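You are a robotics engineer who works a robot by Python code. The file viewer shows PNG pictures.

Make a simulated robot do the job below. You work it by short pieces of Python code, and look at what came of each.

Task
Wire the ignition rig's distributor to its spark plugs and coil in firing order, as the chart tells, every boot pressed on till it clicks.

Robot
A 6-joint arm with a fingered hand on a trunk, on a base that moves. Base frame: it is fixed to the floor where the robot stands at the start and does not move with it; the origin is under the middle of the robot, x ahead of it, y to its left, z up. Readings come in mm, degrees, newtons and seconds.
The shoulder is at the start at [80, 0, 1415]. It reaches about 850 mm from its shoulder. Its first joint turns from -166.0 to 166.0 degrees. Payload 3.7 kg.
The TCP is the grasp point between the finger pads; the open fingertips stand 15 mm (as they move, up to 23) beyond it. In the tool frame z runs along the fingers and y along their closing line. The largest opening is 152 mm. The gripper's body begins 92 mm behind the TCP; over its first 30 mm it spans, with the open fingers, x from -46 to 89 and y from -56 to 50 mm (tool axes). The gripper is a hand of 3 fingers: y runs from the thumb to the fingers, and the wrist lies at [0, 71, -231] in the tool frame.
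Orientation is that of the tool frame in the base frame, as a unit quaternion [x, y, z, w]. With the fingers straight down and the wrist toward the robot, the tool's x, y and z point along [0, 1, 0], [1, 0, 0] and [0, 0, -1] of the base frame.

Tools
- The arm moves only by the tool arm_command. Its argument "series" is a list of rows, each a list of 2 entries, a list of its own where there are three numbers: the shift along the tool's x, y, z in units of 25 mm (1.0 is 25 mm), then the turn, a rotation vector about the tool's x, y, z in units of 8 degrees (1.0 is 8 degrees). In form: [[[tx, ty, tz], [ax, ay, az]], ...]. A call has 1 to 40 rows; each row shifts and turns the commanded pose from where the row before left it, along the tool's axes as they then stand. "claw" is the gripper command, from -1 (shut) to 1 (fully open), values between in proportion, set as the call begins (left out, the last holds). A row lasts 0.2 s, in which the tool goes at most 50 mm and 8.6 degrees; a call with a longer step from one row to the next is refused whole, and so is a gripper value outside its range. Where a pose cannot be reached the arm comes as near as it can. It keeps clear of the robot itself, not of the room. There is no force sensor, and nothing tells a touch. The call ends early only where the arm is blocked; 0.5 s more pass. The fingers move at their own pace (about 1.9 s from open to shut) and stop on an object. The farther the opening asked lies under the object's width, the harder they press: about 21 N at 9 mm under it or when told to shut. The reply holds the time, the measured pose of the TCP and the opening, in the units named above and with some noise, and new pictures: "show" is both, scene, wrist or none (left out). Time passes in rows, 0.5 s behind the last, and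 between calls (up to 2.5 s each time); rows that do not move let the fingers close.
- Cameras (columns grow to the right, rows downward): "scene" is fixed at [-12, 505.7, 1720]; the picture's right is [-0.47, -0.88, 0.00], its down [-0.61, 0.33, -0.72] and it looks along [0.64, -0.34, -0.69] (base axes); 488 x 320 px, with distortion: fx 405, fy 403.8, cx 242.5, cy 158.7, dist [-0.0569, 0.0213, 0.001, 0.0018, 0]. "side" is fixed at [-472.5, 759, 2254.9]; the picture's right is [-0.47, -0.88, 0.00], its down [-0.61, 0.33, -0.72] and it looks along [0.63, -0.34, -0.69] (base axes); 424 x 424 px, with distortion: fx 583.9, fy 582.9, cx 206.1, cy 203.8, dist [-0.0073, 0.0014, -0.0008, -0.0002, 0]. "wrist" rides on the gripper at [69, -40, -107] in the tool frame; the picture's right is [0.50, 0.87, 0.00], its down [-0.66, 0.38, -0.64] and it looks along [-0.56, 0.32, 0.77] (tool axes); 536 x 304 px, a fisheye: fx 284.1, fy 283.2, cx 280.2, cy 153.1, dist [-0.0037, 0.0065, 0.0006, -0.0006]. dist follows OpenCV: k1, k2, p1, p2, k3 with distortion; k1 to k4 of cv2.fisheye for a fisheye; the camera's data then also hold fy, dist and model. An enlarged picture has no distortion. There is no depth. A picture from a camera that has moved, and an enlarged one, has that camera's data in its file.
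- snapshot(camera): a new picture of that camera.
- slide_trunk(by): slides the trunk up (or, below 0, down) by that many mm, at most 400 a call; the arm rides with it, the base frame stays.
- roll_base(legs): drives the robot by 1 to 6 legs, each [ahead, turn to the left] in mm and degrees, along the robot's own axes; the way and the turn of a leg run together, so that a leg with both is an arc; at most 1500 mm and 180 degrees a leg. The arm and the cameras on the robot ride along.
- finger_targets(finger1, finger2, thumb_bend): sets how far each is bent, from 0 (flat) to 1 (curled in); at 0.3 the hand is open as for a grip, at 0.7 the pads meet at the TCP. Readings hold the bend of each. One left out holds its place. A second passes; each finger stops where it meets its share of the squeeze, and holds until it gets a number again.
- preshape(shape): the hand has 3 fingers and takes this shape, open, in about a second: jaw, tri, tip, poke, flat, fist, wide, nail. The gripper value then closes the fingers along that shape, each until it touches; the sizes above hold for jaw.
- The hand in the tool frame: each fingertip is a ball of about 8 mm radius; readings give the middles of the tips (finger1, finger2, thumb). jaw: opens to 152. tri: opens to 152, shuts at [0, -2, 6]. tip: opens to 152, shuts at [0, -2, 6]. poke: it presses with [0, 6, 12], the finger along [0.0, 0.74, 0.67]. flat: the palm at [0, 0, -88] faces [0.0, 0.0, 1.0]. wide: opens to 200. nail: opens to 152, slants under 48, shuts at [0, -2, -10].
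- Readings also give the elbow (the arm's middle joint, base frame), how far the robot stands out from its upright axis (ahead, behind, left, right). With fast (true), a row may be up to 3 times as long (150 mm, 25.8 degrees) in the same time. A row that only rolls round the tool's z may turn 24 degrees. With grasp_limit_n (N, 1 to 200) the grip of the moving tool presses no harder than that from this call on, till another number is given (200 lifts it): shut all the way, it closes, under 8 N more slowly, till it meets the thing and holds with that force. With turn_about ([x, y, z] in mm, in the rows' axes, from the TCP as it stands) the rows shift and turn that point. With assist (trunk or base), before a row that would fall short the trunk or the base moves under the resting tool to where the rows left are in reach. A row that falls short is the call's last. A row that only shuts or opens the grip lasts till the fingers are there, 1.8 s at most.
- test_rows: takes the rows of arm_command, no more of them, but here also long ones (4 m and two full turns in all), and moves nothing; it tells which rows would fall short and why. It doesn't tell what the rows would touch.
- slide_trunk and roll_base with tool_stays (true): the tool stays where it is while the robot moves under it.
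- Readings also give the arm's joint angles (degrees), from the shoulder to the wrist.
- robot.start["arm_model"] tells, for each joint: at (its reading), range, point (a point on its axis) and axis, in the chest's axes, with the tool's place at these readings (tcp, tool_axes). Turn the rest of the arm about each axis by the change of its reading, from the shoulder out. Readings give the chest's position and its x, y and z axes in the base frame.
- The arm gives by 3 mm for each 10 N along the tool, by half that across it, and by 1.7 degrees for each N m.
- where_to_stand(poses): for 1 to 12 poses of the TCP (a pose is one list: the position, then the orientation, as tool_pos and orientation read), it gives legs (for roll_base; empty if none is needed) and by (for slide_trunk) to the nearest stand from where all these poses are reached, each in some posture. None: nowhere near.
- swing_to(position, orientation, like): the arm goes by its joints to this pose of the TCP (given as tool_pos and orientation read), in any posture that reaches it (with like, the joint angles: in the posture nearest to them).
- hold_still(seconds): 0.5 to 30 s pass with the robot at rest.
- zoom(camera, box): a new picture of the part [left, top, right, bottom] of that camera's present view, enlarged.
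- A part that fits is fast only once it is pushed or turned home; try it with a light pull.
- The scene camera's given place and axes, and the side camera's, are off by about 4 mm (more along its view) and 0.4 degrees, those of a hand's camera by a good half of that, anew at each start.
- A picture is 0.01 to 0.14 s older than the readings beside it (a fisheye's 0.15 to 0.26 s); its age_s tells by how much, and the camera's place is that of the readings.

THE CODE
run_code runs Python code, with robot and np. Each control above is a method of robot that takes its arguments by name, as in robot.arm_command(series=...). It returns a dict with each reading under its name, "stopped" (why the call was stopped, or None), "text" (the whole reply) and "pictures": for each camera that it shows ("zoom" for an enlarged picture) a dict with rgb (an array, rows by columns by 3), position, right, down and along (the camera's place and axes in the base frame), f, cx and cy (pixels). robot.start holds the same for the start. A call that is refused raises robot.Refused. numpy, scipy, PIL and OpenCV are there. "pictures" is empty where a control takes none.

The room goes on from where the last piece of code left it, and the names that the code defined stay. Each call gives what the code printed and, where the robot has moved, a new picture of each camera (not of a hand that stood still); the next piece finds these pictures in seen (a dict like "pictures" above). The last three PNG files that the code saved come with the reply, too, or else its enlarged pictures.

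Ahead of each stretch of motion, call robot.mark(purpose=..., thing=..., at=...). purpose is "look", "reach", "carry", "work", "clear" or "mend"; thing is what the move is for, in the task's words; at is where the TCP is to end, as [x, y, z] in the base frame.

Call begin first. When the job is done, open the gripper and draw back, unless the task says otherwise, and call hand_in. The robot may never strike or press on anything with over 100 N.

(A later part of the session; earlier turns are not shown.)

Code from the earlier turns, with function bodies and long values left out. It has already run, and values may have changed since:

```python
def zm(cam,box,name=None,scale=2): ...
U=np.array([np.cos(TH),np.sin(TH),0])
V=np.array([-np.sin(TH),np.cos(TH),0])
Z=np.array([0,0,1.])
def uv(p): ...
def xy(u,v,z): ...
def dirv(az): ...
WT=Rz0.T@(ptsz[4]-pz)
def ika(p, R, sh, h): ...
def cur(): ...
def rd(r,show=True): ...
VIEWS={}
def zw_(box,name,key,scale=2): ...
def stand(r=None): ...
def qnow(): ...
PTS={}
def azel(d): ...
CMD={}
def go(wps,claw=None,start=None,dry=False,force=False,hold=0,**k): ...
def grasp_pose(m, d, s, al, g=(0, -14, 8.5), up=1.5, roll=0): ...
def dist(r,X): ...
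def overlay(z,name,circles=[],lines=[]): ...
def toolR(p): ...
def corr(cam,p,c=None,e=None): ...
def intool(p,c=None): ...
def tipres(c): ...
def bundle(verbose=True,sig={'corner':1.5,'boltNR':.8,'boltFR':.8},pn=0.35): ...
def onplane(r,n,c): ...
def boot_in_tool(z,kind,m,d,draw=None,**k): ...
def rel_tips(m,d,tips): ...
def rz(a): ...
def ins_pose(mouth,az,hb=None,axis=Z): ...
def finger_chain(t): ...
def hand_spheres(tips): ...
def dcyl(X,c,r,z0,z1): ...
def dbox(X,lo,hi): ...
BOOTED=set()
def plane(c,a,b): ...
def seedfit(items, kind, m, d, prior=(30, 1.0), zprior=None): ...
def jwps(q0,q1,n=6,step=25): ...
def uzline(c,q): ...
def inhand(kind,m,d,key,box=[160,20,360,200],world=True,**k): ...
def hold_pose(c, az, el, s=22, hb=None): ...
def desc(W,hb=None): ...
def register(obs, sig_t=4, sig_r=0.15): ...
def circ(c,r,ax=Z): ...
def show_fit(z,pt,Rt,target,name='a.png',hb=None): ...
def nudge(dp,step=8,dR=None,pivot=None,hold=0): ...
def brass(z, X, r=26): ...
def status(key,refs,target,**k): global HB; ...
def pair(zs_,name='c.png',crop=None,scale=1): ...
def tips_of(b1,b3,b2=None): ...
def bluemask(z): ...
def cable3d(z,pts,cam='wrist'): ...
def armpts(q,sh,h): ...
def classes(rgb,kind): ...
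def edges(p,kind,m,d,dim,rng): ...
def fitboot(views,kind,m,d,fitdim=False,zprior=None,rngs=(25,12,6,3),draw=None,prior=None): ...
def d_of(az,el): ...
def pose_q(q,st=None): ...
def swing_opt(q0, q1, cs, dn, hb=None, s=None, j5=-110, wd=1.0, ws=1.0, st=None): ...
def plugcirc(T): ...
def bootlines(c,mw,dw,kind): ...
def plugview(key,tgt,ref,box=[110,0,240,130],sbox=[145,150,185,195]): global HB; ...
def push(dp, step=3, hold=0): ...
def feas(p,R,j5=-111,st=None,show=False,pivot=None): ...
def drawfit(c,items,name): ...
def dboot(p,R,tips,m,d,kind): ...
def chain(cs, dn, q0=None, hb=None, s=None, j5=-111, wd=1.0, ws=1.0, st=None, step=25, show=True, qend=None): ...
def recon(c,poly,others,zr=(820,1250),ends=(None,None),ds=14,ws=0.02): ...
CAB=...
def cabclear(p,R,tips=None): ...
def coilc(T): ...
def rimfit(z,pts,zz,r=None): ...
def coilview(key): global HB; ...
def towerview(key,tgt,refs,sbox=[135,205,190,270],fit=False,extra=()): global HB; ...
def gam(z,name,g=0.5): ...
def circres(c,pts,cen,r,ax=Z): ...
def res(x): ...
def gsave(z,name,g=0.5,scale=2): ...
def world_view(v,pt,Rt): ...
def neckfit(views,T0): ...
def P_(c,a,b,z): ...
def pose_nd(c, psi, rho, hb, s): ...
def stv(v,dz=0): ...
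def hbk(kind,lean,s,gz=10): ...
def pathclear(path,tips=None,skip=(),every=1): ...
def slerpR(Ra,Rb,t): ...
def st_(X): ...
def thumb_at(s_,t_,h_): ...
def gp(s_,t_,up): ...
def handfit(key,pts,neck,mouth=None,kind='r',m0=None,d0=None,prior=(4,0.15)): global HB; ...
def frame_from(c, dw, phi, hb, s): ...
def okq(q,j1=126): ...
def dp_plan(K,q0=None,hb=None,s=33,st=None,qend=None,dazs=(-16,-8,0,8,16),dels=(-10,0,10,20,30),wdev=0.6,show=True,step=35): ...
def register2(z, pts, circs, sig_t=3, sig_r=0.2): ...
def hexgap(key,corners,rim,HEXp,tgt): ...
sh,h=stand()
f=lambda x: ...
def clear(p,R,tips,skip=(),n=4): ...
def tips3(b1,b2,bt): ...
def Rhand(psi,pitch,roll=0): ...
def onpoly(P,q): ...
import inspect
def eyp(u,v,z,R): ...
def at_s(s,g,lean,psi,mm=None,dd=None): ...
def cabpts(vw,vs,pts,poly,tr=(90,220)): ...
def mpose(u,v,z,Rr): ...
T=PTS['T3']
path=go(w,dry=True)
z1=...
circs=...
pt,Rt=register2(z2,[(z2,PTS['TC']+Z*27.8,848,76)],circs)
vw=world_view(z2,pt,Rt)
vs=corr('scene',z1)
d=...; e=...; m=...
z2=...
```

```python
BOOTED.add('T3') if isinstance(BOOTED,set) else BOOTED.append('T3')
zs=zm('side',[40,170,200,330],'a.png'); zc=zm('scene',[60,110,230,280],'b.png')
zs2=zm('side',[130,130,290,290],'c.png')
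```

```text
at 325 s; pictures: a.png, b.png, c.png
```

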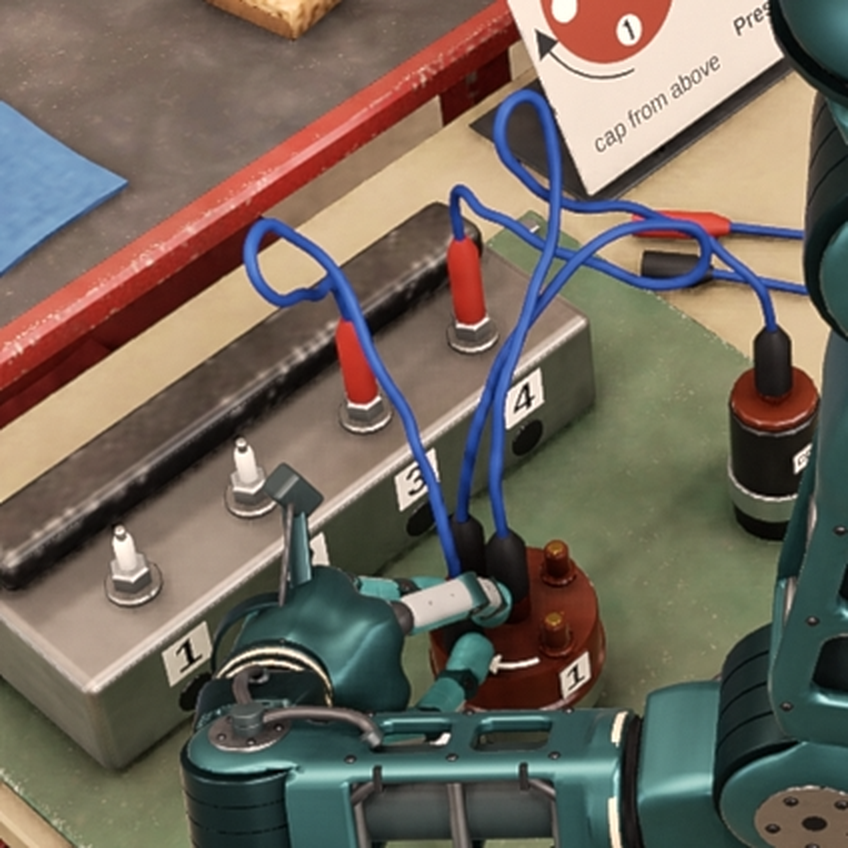

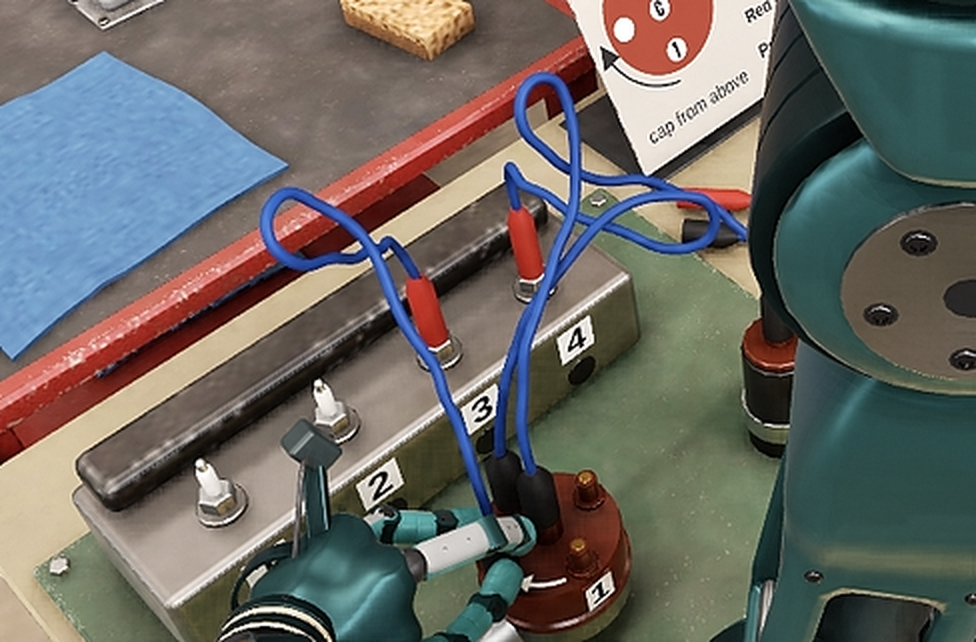

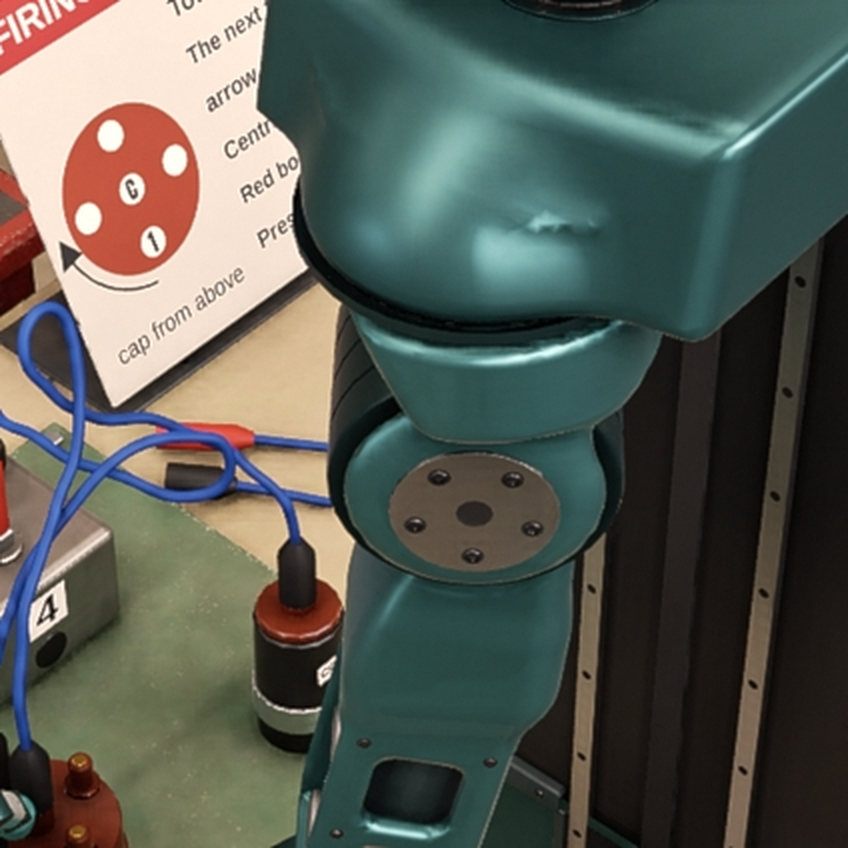

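```python
print(list(VIEWS.keys()))
for k,v in VIEWS.items():
    try: print(k,uv(v['position']).round(),azel(v['along']),round(v['f']))
    except Exception as ex: print(k,ex)
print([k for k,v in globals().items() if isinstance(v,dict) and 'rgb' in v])
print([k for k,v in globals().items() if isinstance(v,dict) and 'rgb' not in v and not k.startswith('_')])
print('scene cam',uv(np.array([-12,505.7,1720])),'side',uv(np.array([-472.5,759,2254.9])))
```

```text
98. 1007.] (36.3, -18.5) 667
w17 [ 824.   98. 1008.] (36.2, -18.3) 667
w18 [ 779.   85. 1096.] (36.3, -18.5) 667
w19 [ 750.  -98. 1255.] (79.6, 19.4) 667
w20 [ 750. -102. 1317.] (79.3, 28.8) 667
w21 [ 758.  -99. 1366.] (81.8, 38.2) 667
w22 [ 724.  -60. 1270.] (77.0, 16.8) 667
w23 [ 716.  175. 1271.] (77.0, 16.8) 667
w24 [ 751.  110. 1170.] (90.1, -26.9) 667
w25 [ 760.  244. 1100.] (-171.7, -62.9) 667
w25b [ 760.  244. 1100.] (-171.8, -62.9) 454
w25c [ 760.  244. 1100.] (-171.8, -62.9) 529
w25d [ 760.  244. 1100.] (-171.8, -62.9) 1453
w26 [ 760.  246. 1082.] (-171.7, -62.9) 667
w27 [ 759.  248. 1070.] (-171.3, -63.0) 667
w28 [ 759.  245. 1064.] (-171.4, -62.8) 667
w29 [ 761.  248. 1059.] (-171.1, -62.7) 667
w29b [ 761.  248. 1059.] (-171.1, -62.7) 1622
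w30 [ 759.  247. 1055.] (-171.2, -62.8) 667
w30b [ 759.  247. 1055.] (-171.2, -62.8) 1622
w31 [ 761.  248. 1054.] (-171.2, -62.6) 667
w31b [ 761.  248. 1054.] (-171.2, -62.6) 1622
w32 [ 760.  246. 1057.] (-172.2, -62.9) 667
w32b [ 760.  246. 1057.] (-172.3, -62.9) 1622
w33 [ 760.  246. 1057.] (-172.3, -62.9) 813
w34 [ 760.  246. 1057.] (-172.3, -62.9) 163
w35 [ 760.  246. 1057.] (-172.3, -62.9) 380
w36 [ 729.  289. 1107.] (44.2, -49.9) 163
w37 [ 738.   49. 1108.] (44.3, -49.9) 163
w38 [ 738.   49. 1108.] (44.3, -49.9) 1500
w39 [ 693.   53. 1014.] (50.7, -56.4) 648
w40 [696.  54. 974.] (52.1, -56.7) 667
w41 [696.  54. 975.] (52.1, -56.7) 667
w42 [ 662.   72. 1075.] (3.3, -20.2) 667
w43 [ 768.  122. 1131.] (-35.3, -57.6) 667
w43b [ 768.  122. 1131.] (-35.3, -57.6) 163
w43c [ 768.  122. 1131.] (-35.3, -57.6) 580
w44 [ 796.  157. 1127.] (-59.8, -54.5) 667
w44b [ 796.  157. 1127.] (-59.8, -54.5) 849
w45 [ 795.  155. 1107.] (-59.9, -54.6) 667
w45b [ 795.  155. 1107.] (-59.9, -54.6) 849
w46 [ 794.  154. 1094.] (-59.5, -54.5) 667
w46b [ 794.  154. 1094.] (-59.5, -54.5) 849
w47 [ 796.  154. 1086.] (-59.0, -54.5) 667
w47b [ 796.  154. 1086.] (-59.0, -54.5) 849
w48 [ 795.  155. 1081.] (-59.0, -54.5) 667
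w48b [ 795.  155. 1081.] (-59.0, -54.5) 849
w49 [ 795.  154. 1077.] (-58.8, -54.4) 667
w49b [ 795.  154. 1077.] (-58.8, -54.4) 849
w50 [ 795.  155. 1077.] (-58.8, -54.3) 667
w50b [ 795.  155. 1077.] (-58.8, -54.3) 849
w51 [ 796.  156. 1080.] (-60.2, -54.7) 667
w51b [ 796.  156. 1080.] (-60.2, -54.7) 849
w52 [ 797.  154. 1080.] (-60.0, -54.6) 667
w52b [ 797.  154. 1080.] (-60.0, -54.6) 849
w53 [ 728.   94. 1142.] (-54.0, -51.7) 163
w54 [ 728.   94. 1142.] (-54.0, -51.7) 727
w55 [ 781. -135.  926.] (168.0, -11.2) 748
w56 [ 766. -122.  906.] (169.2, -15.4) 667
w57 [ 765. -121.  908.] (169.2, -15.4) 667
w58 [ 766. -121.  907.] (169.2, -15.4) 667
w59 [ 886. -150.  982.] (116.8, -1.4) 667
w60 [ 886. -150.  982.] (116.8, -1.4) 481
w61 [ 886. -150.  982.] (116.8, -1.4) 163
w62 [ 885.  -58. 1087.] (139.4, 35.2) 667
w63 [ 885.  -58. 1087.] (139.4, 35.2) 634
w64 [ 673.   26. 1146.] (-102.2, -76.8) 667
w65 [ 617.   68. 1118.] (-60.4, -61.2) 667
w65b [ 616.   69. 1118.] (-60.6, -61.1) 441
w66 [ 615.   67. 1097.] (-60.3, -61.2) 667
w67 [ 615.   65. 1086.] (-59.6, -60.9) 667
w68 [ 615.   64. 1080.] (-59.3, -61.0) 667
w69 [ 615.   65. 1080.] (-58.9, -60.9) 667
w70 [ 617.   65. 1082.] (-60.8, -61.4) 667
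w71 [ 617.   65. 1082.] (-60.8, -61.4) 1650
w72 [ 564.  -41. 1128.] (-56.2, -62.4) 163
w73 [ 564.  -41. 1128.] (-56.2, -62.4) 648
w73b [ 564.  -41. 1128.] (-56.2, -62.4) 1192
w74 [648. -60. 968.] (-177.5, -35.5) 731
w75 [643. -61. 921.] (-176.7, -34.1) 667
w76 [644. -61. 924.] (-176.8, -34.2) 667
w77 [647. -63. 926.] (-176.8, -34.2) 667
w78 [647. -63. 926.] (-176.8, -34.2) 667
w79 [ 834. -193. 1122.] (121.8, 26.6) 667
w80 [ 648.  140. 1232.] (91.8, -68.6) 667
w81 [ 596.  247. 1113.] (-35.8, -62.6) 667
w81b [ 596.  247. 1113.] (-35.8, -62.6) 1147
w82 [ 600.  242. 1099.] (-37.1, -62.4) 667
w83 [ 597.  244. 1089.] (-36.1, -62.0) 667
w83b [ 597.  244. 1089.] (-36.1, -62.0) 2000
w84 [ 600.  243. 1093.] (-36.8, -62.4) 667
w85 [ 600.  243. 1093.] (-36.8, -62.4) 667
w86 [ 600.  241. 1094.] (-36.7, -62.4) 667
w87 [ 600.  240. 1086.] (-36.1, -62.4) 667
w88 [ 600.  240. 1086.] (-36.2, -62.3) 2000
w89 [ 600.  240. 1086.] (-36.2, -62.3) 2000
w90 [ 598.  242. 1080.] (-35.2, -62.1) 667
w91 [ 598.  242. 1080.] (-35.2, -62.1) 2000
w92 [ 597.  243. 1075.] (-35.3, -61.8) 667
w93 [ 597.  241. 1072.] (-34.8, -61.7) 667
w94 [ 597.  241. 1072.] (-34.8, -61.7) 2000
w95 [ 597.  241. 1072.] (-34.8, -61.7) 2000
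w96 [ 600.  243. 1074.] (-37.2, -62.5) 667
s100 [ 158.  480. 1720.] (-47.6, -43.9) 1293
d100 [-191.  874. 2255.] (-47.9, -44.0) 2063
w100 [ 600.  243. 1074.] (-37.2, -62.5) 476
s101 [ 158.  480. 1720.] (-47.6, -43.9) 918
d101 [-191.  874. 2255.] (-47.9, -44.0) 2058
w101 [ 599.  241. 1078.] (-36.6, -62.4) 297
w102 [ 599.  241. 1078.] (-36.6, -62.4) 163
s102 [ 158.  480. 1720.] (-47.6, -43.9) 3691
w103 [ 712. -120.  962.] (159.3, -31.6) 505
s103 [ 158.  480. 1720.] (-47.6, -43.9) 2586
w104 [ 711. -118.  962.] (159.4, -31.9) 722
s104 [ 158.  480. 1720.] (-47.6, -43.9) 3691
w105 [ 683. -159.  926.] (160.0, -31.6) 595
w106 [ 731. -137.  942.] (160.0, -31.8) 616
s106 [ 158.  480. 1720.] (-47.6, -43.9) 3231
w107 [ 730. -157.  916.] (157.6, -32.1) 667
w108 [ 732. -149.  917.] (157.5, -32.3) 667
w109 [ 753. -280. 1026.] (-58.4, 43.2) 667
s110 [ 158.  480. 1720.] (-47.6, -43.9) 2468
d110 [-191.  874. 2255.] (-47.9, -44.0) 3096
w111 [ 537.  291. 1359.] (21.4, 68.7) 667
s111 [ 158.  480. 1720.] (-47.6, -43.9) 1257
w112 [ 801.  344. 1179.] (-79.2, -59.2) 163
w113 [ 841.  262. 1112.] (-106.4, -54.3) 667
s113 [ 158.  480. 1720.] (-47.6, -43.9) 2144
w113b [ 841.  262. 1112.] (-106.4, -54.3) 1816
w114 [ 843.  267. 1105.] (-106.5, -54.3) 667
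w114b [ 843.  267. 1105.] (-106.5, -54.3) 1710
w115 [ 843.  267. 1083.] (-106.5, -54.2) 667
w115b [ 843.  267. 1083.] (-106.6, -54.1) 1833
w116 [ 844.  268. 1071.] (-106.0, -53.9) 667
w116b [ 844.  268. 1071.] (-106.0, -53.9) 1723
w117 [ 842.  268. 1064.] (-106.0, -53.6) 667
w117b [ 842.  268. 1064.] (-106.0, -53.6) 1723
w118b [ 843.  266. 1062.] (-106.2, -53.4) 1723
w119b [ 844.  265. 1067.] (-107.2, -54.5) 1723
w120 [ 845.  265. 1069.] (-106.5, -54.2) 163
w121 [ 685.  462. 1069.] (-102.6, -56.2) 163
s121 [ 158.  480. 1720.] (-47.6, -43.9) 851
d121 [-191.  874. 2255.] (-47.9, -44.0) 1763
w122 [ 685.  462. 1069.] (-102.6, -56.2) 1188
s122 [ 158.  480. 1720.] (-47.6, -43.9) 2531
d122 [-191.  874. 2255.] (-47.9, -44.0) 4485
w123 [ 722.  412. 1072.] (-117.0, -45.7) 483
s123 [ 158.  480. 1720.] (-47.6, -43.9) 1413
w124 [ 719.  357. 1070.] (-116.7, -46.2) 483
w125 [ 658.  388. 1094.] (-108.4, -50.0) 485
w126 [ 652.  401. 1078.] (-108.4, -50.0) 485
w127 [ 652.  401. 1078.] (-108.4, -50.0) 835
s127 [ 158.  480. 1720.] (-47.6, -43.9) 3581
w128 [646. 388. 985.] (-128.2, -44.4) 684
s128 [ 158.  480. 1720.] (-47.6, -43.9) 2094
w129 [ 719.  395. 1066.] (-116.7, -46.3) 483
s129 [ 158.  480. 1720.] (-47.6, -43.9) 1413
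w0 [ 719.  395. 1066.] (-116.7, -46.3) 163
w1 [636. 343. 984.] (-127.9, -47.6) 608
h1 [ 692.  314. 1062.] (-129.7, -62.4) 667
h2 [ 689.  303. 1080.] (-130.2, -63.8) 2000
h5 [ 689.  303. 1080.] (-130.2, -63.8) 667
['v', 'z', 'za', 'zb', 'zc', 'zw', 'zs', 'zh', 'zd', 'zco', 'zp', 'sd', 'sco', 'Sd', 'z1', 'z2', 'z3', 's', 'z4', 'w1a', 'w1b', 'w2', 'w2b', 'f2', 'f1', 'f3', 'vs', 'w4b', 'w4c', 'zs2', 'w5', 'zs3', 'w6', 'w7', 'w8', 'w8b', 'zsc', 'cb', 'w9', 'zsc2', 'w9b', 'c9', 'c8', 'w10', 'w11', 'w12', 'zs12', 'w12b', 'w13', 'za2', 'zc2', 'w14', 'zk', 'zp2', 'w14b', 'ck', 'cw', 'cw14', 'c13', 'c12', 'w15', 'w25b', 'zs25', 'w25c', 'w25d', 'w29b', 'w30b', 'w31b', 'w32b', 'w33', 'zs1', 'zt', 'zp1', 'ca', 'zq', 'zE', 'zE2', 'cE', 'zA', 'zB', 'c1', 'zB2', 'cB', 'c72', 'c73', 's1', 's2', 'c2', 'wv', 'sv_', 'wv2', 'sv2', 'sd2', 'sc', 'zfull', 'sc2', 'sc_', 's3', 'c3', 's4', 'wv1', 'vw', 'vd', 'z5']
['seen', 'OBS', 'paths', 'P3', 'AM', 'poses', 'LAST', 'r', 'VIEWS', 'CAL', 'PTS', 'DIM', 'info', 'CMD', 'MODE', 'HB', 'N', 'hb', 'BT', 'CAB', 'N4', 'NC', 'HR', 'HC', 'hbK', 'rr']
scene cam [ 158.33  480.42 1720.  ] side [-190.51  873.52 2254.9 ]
at 325 s; pictures: none, as the robot has not moved
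```

```python
gam(VIEWS['s111'],'a.png',0.9); gam(VIEWS['s110'],'b.png',0.9); gam(VIEWS['w101'],'c.png',0.9)
```

```text
at 325 s; pictures: a.png, b.png, c.png
```

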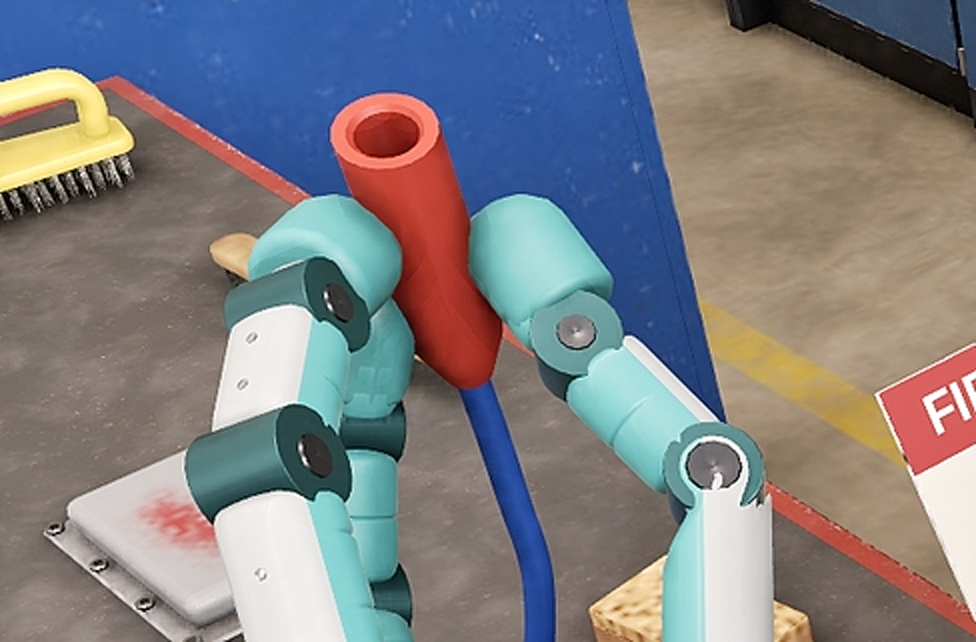

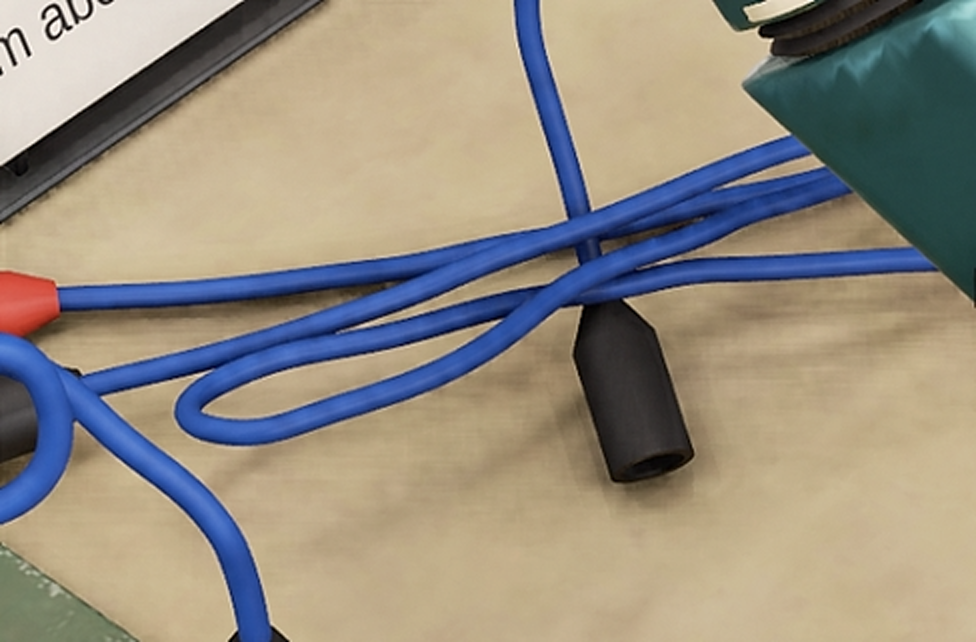

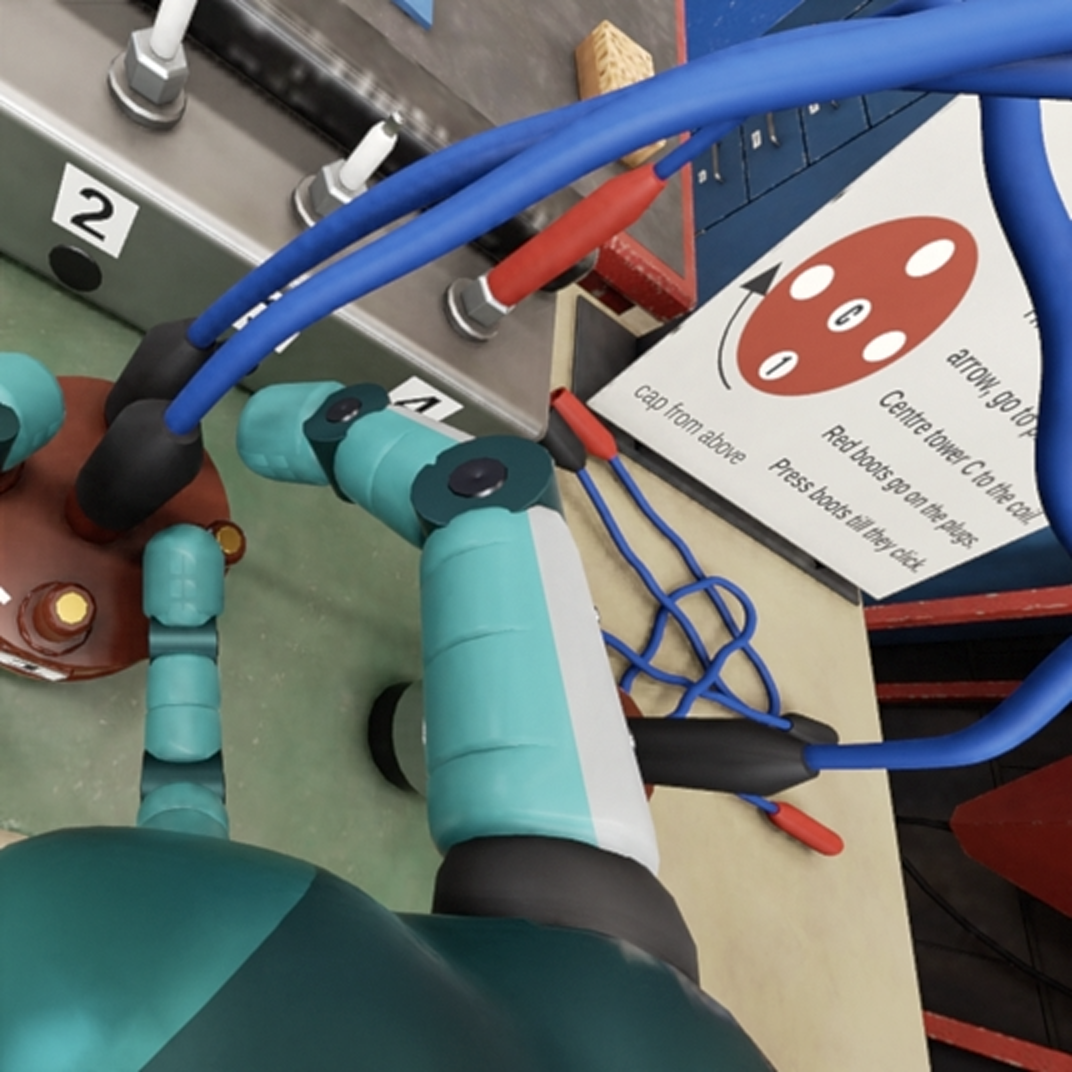

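```python
print(qnow(),stand())
for name,(u_,v_,az) in {'c_red':(710,-400,85),'c_red2':(710,-400,60),'a_red':(880,-60,-115),'a_blk':(850,-40,-115)}.items():
    m_=xy(u_,v_,828); d_=dirv(az); pg,Rg=grasp_pose(m_,d_,33,20,(0,-14,10.5),0)
    for v in (-104,-200,-280):
        print(name,v,[np.round(q).astype(int).tolist() for q in ika(pg,Rg,*stv(v,0))])
```

```text
[  51.9    3.2   82.6  -65.6  -79.9 -157. ] (array([ 228.42,  345.81, 1465.64]), np.float64(111.54925052785464))
c_red -104 []
c_red -200 [[103, 36, 38, -21, -113, 0], [103, 36, 38, 159, 113, 180]]
c_red -280 [[93, 33, 44, -15, -119, 9], [93, 33, 44, 165, 119, -171]]
c_red2 -104 []
c_red2 -200 []
c_red2 -280 []
a_red -104 [[95, 21, 65, 1, -42, -151], [95, 21, 65, -179, 42, 29]]
a_red -200 [[82, 22, 63, -13, -43, -132], [82, 22, 63, 167, 43, 48]]
a_red -280 [[72, 27, 55, -23, -43, -116], [72, 27, 55, 157, 43, 64]]
a_blk -104 [[93, 15, 74, -2, -45, -148], [93, 15, 74, 178, 45, 32]]
a_blk -200 [[79, 17, 71, -15, -47, -128], [79, 17, 71, 165, 47, 52]]
a_blk -280 [[68, 22, 63, -25, -47, -113], [68, 22, 63, 155, 47, 67]]
at 325 s; pictures: none, as the robot has not moved
```

```python
zq=zm('side',[155,195,215,255],'a.png'); vq=corr('side',zq); v2=corr('side',zs2)
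for n,a,z_ in [('red mouth',(160,437),828),('red neck',(253,438),828),('blk mouth',(166,476),830),('blk neck',(236,487),830),('chart corner',(110,405),830),('foot corner',(112,412),820),('foot',(315,285),820),('chart bottom',(305,272),830),('board corner',(57,424),825),('board edge',(265,560),825)]: print(n,P_(v2,*a,z_))
```

```text
red mouth [888.97 -94.63 828.  ]
red neck [ 842.92 -134.64  828.  ]
blk mouth [859.13 -70.5  830.  ]
blk neck [818.51 -93.54 830.  ]
chart corner [933.46 -92.49 830.  ]
foot corner [935.57 -95.48 820.  ]
foot [ 921.41 -278.06  820.  ]
chart bottom [ 928.01 -275.27  830.  ]
board corner [950.51 -59.94 825.  ]
board edge [763.54 -62.8  825.  ]
at 325 s; pictures: a.png
```

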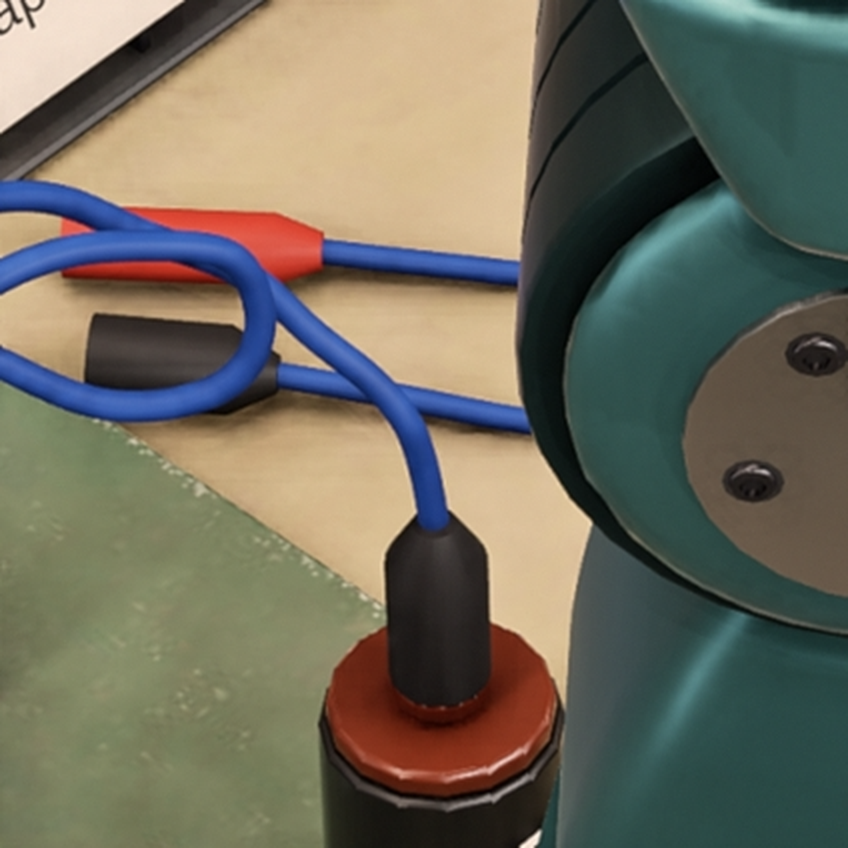

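```python
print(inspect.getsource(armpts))
# new loop of lead d from the two fixed views
vS=corr('side',zs); vC=corr('scene',zc)
CAB['d']=recon(vC,[(487,512),(470,455),(452,405),(425,350),(395,300),(375,255),(345,220),(300,193),(272,205),(268,240),(295,262),(345,260),(375,248),(390,242),(408,262),(416,280)],[(vS,1.0)],zr=(950,1200),ends=(962,992),ws=0.03)
print(uv(CAB['d'][::4]).round())
p,R=cur(); tpo=tips3(0.688,0.688,0.53)
Rr=Rhand(-97,46,0); pr=xy(556,325,1075)
w=[(p+R[:,1]*4-R[:,2]*6+Z*3,R,7),(p+R[:,1]*8-R[:,2]*42+Z*6,R,20),(pr,Rr,40)]
path=go(w,dry=True); print(pathclear(path,tpo,skip=('T3',)))
sweep=[(pr-V*x+U*x*0.027,Rr) for x in range(0,460,15)]; print(pathclear(sweep,tpo))
```

```text
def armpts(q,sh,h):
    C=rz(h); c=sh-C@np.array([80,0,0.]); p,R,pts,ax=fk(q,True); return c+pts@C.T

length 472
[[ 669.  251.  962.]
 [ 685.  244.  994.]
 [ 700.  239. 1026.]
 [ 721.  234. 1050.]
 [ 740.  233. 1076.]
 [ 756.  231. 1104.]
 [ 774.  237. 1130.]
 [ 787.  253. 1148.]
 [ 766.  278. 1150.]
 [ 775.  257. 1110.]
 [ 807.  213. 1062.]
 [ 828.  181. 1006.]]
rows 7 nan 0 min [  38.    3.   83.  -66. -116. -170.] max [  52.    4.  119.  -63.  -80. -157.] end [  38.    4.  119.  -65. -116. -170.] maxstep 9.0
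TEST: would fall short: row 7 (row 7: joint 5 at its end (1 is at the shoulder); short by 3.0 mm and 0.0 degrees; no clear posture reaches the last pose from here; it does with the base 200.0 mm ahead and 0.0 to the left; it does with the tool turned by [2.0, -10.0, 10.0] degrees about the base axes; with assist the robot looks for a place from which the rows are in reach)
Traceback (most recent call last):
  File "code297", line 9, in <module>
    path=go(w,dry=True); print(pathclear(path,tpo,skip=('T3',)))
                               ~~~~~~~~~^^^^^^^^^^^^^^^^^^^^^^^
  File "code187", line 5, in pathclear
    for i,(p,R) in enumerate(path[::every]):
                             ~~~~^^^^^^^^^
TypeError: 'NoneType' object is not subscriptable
at 325 s; pictures: scene, wrist, side
```

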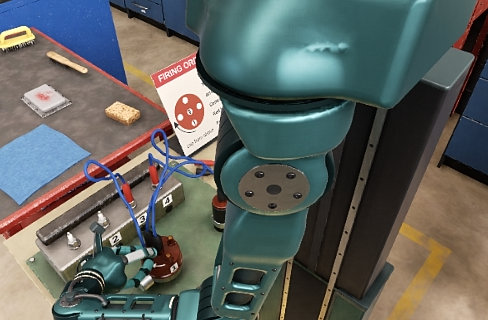

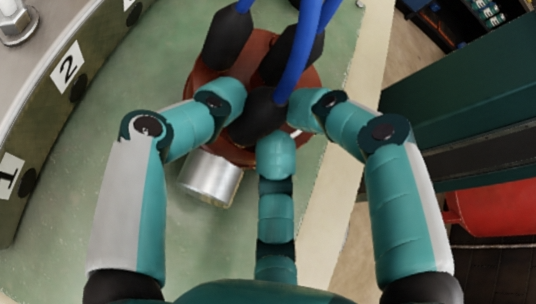

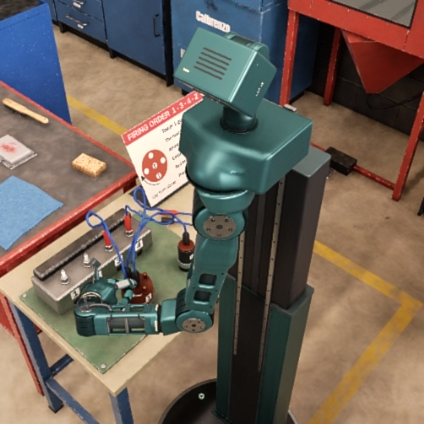

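```python
mR=xy(889,-94.6,828); dR=dirv(-139)
pg,Rg=grasp_pose(mR,dR,33,20,(0,-14,10.5),0)
for v in (-104,-150,-200,-250):
    for dz in (52,0):
        Q=[q for q in ika(pg,Rg,*stv(v,dz)) if q[4]<0]; Q2=[q for q in ika(pg-Rg[:,2]*60,Rg,*stv(v,dz)) if q[4]<0]
        print(v,dz,np.round(Q),np.round(Q2), uv(armpts(Q[0],*stv(v,dz))).round()[[2,4]].tolist() if Q else None)
print(clear(pg,Rg,tpo),cabclear(pg,Rg,tpo))
```

```text
-104 52 [[  92.   23.   50.  -31.  -36. -105.]] [[  94.   16.   74.  -22.  -51. -118.]] [[506.0, -105.0, 1164.0], [746.0, -107.0, 1054.0]]
-104 0 [[  92.   19.   68.  -24.  -49. -114.]] [[  94.   16.   85.  -19.  -61. -123.]] [[486.0, -105.0, 1102.0], [746.0, -107.0, 1054.0]]
-150 52 [[ 86.  24.  49. -36. -40. -96.]] [[  88.   16.   73.  -27.  -53. -110.]] [[508.0, -132.0, 1166.0], [746.0, -107.0, 1054.0]]
-150 0 [[  86.   20.   67.  -29.  -52. -107.]] [[  88.   16.   85.  -24.  -64. -116.]] [[488.0, -134.0, 1104.0], [746.0, -107.0, 1054.0]]
-200 52 [[ 79.  26.  45. -41. -42. -87.]] [[  80.   18.   71.  -31.  -56. -102.]] [[516.0, -160.0, 1173.0], [746.0, -107.0, 1054.0]]
-200 0 [[ 79.  21.  64. -33. -54. -99.]] [[  80.   17.   83.  -28.  -66. -109.]] [[494.0, -165.0, 1108.0], [746.0, -107.0, 1054.0]]
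-250 52 [[ 72.  30.  37. -46. -44. -76.]] [[ 73.  20.  67. -35. -59. -94.]] [[531.0, -183.0, 1188.0], [746.0, -107.0, 1054.0]]
-250 0 [[ 72.  25.  59. -37. -56. -91.]] [[  73.   19.   80.  -32.  -69. -102.]] [[504.0, -192.0, 1117.0], [746.0, -107.0, 1054.0]]
{'table': 1.8, 'board': 26.4, 'chart': 26.4, 'block': 107.9} {'e': 109, 'b': 85, 'd': 245}
at 325 s; pictures: none, as the robot has not moved
```

```python
q0=qnow(); qh=np.array([86,16,73,-28,-54,-108.]); rng=np.random.default_rng(0); best_=[]
for i in range(6000):
    q=q0+(qh-q0)*rng.uniform(0,0.8)+rng.normal(0,1,6)*[12,10,14,10,16,10]
    if not okq(q) or q[4]<-108: continue
    p_,R_=pose_q(q); X,r_=hand_spheres(tpo); Y=uv(p_+X@R_.T)
    if (Y[:,0]+r_).max()>612 or uv(p_)[2]<985 or uv(p_)[1]<270: continue
    best_.append((np.linalg.norm(q-q0)+np.linalg.norm(q-qh),q,p_,R_))
best_.sort(key=lambda t:t[0])
for c,q,p_,R_ in best_[:8]: print(round(c),q.round(),uv(p_).round(),azel(R_[:,2]),azel(R_[:,0]),uv(p_+R_@WT).round())
```

```text
at 325 s; pictures: none, as the robot has not moved
```

```python
out=[]
for psi in range(-130,-70,8):
  for pit in range(20,75,8):
    for rl in (-15,0,15):
      for v_ in (230,270,310,350):
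        for z_ in (970,1000,1040):
            R_=Rhand(psi,pit,rl); X,r_=hand_spheres(tpo); Y=uv(X@R_.T); low=(Y[:,2]-r_+z_<1060); u_=min(605-(Y[low,0]+r_[low]).max(),635-(Y[:,0]+r_).max())
            p_=xy(u_,v_,z_)
            for q in ika(p_,R_,sh,h):
                if q[4]<0 and okq(q) and q[4]>-106: out.append((np.linalg.norm(q-q0)+np.linalg.norm(q-qh),q,p_,R_,(psi,pit,rl)))
out.sort(key=lambda t:t[0])
for c,q,p_,R_,a in out[:10]: print(round(c),q.round(),uv(p_).round(),a,uv(p_+R_@WT).round())
for c,q,p_,R_,a in [o for o in out if uv(o[2])[1]>300][:5]: print(round(c),q.round(),uv(p_).round(),a,uv(p_+R_@WT).round())
```

```text
128 [  46.   -8.  101.  -63. -106. -151.] [521. 230. 970.] (-106, 36, 0) [ 505.  429. 1105.]
128 [  40.   -8.   96.  -68. -104. -153.] [524. 230. 970.] (-98, 28, 0) [ 482.  441. 1078.]
128 [  39.   -5.   86.  -71. -106. -153.] [524. 230. 970.] (-98, 20, 0) [ 484.  454. 1049.]
129 [  46.   -6.   97.  -59. -105. -164.] [520. 230. 970.] (-106, 28, -15) [ 508.  436. 1094.]
130 [  43.  -11.  104.  -63. -101. -153.] [525. 230. 970.] (-98, 36, 0) [ 480.  425. 1105.]
131 [  35.   -8.   89.  -72. -102. -154.] [529. 230. 970.] (-90, 20, 0) [ 459.  447. 1049.]
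131 [  37.  -11.   99.  -68. -100. -154.] [529. 230. 970.] (-90, 28, 0) [ 459.  434. 1078.]
132 [  49.  -11.  109.  -59. -103. -150.] [522. 230. 970.] (-106, 44, 0) [ 500.  409. 1130.]
132 [  42.   -9.   99.  -71. -106. -140.] [528. 230. 970.] (-98, 36, 15) [ 488.  435. 1091.]
133 [  42.   -9.  100.  -59. -101. -166.] [525. 230. 970.] (-98, 28, -15) [ 485.  433. 1094.]
138 [  30.   -1.   92.  -59. -104. -164.] [532. 310. 970.] (-90, 28, -15) [ 463.  505. 1094.]
139 [  25.   -3.   91.  -68. -103. -153.] [536. 310. 970.] (-82, 28, 0) [ 438.  502. 1078.]
139 [  32.   -6.  105.  -59. -104. -150.] [529. 310. 970.] (-90, 44, 0) [ 459.  476. 1130.]
139 [  27.   -6.  100.  -63. -101. -153.] [535. 310. 970.] (-82, 36, 0) [ 439.  485. 1105.]
140 [  28.    2.   95.  -55. -105. -161.] [532. 350. 970.] (-90, 36, -15) [ 463.  526. 1120.]
at 325 s; pictures: none, as the robot has not moved
```

```python
p,R=cur(); Rr=Rhand(-88,40,0); pr=xy(545,290,985)
w=[(p+R[:,1]*4-R[:,2]*7+Z*3,R,8),(p+R[:,1]*10-R[:,2]*38+Z*3,R,22),(pr,Rr,40)]
path=go(w,dry=True); print(pathclear(path,tpo,skip=('T3',)))
sweep=[(pr-V*x+U*x*0.027,Rr) for x in range(0,430,15)]; print(pathclear(sweep,tpo))
robot.mark(purpose='clear',thing="lead 3's black boot",at=pr.round().tolist())
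r=rd(robot.finger_targets(finger1=0.688,finger2=0.688,thumb_bend=0.53)) if False else rd(robot.finger_targets(thumb_bend=0.53))
if go(w):
    z2=zw_([0,0,536,304],'a.png','w0'); z1=zm('scene',[125,205,185,270],None); gam(z1,'c.png',0.7)
```

```text
rows 6 nan 0 min [  34.   -7.   83.  -66. -102. -159.] max [  52.    3.  107.  -62.  -80. -156.] end [  34.   -7.  107.  -62. -102. -156.] maxstep 7.0
[('cab_d', (11, 0)), ('cap', (11.1, 0)), ('TC', (14.7, 0)), ('T4', (20.1, 0)), ('T1', (24.8, 0)), ('cab_b', (28, 0)), ('cab_e', (32, 0))]
[('coil', (32.6, 20)), ('cab_b', (33, 21)), ('chart', (44.0, 0)), ('T1', (49.2, 5)), ('can', (50.0, 18)), ('cab_e', (50, 17)), ('TC', (50.9, 7))]
t 325.9 stop None pos [526.5, 464.1, 947.6] uv [651.68 260.59 947.6 ] q [51.9, 3.2, 0.0, 82.7, -65.8, -80.3, -157.1] bend [0.68, 0.69, 0.52] tips [[11.1, 5.9, 5.7], [-7.7, 4.8, 6.3], [0.5, -50.1, 9.1]] w 42.7 chest [256.4, 268.8, 1465.1] base [256.8, 271.6, 111.7]
rows 5 nan 0 min [  35.   -7.   83.  -66. -102. -159.] max [  52.    3.  107.  -62.  -80. -157.] end [  35.   -7.  107.  -62. -102. -157.] maxstep 8.0
t 327.5 stop None pos [414.7, 456.0, 988.7] uv [543.64 290.47 988.7 ] q [34.1, -7.1, 0.0, 107.6, -62.0, -102.1, -157.0] bend [0.69, 0.7, 0.53] tips [[9.7, 5.6, 6.4], [-8.1, 3.7, 6.6], [-0.2, -41.0, 6.7]] w 31.8 chest [256.9, 269.1, 1465.7] base [256.8, 271.7, 111.7]
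   err uv [-1.36, 0.47, 3.7] rot(tool) [0.22, 0.07, 0.1]
at 328 s; pictures: scene, wrist, side, a.png, c.png
```

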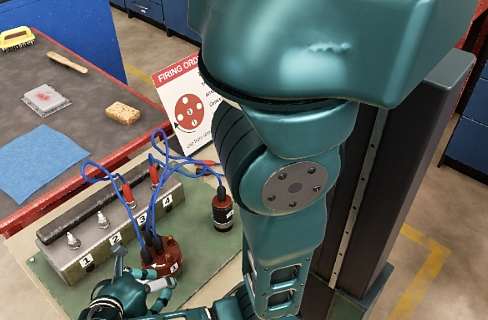

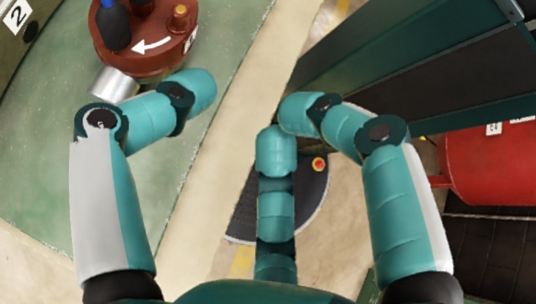

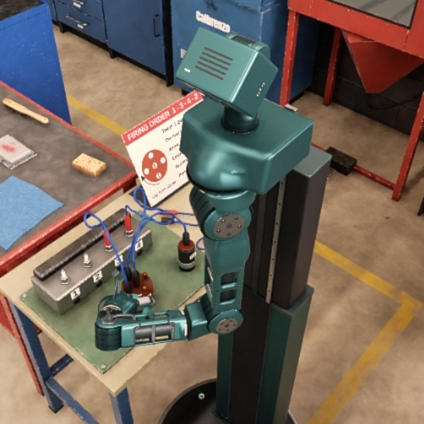

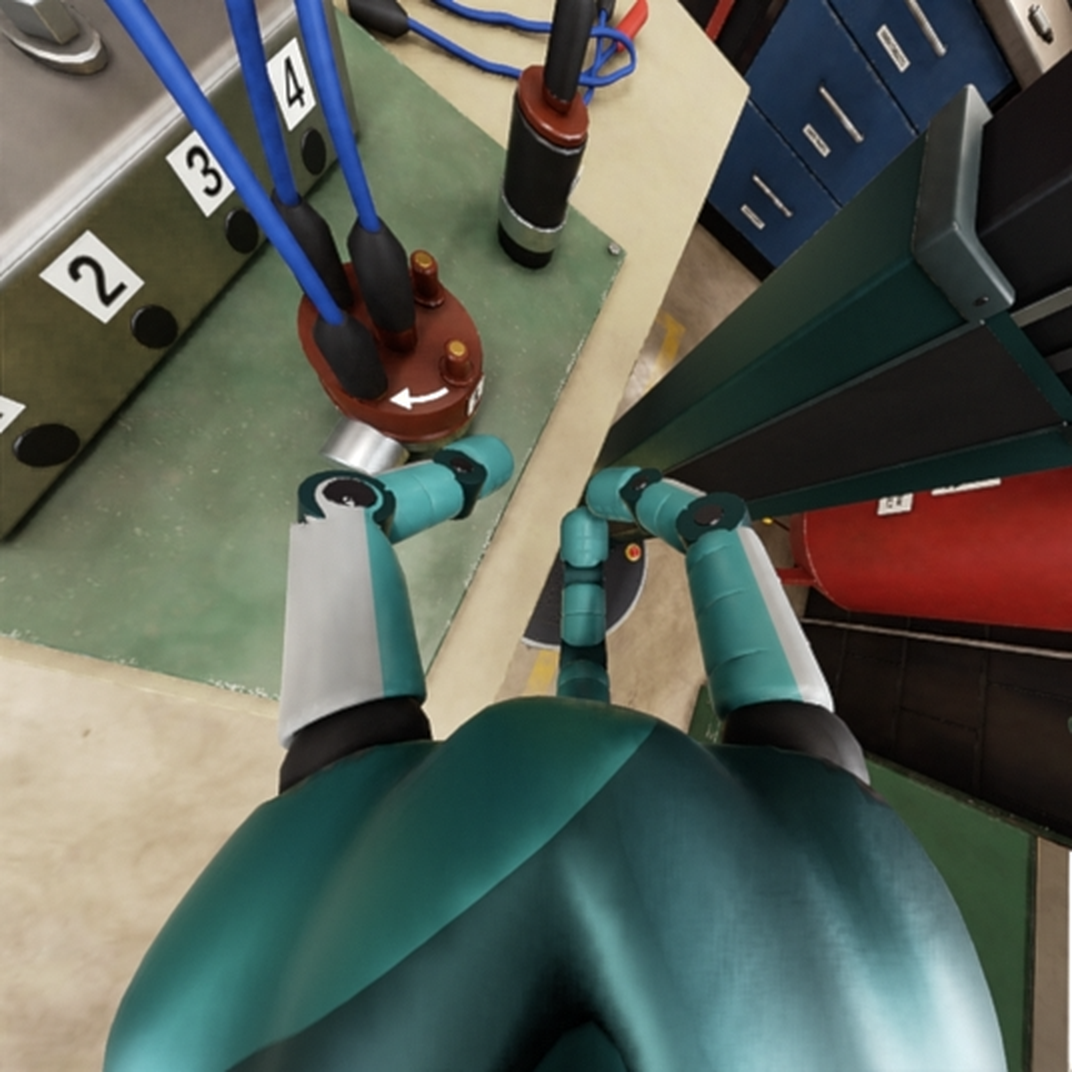

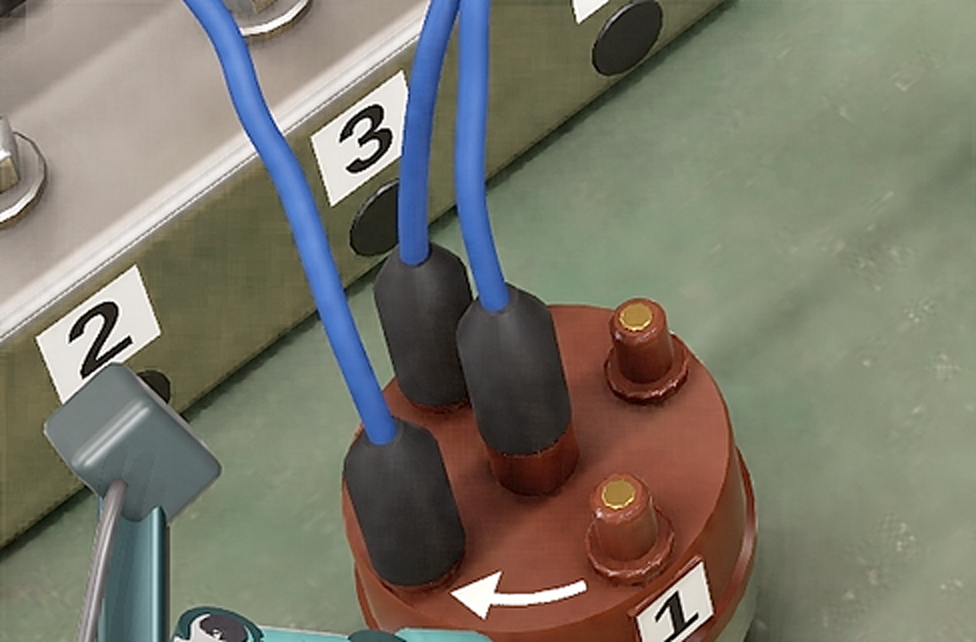

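```python
robot.mark(purpose='reach',thing="the next lead's red boot (lead 2)",at=(pr-V*370).round().tolist())
r=rd(robot.roll_base(legs=[[-370,0]])); sh,h=stand(); print(uv(sh),h); print(r['text'][-600:])
zs=zm('side',[150,150,290,290],'a.png'); zc=zm('scene',[180,90,330,220],'b.png'); z2=zw_([0,0,536,304],'c.png','w0')
```

```text
t 330.4 stop None pos [553.8, 103.4, 988.8] uv [556.4  -88.36 988.8 ] q [34.1, -7.0, 0.0, 107.7, -61.9, -102.2, -157.0] bend [0.69, 0.7, 0.53] tips [[9.7, 5.6, 6.4], [-8.1, 3.7, 6.6], [-0.2, -41.0, 6.7]] w 31.8 chest [396.9, -83.1, 1464.8] base [393.3, -80.9, 111.3]
[ 343.31 -131.47 1464.9 ] 111.54392122662453
time_s: 330.4
tool_pos: [553.8, 103.4, 988.8]
orientation: [0.75, -0.509, 0.35, 0.236]
gripper_width: 31.8
shape: fingers
bend: [0.69, 0.7, 0.53]
fingertips: [[9.7, 5.6, 6.4], [-8.1, 3.7, 6.6], [-0.2, -41.0, 6.7]]
joint angles: [34.1, -7.0, 0.0, 107.7, -61.9, -102.2, -157.0]
elbow: [366.1, -12.3, 1123.5]
trunk travel left (down, up): [-826.0, 14.0]
robot x, y, heading: [393.3, -80.9, 111.3]
stands out: [352.0, 268.0, 304.0, 304.0]
chest position: [396.9, -83.1, 1464.8]
chest axes: [[-0.3672, 0.9301, 0.0012], [-0.9301, -0.3672, 0.0], [0.0004, -0.0011, 1.0]]
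at 330 s; pictures: scene, wrist, side, a.png, b.png, c.png
```

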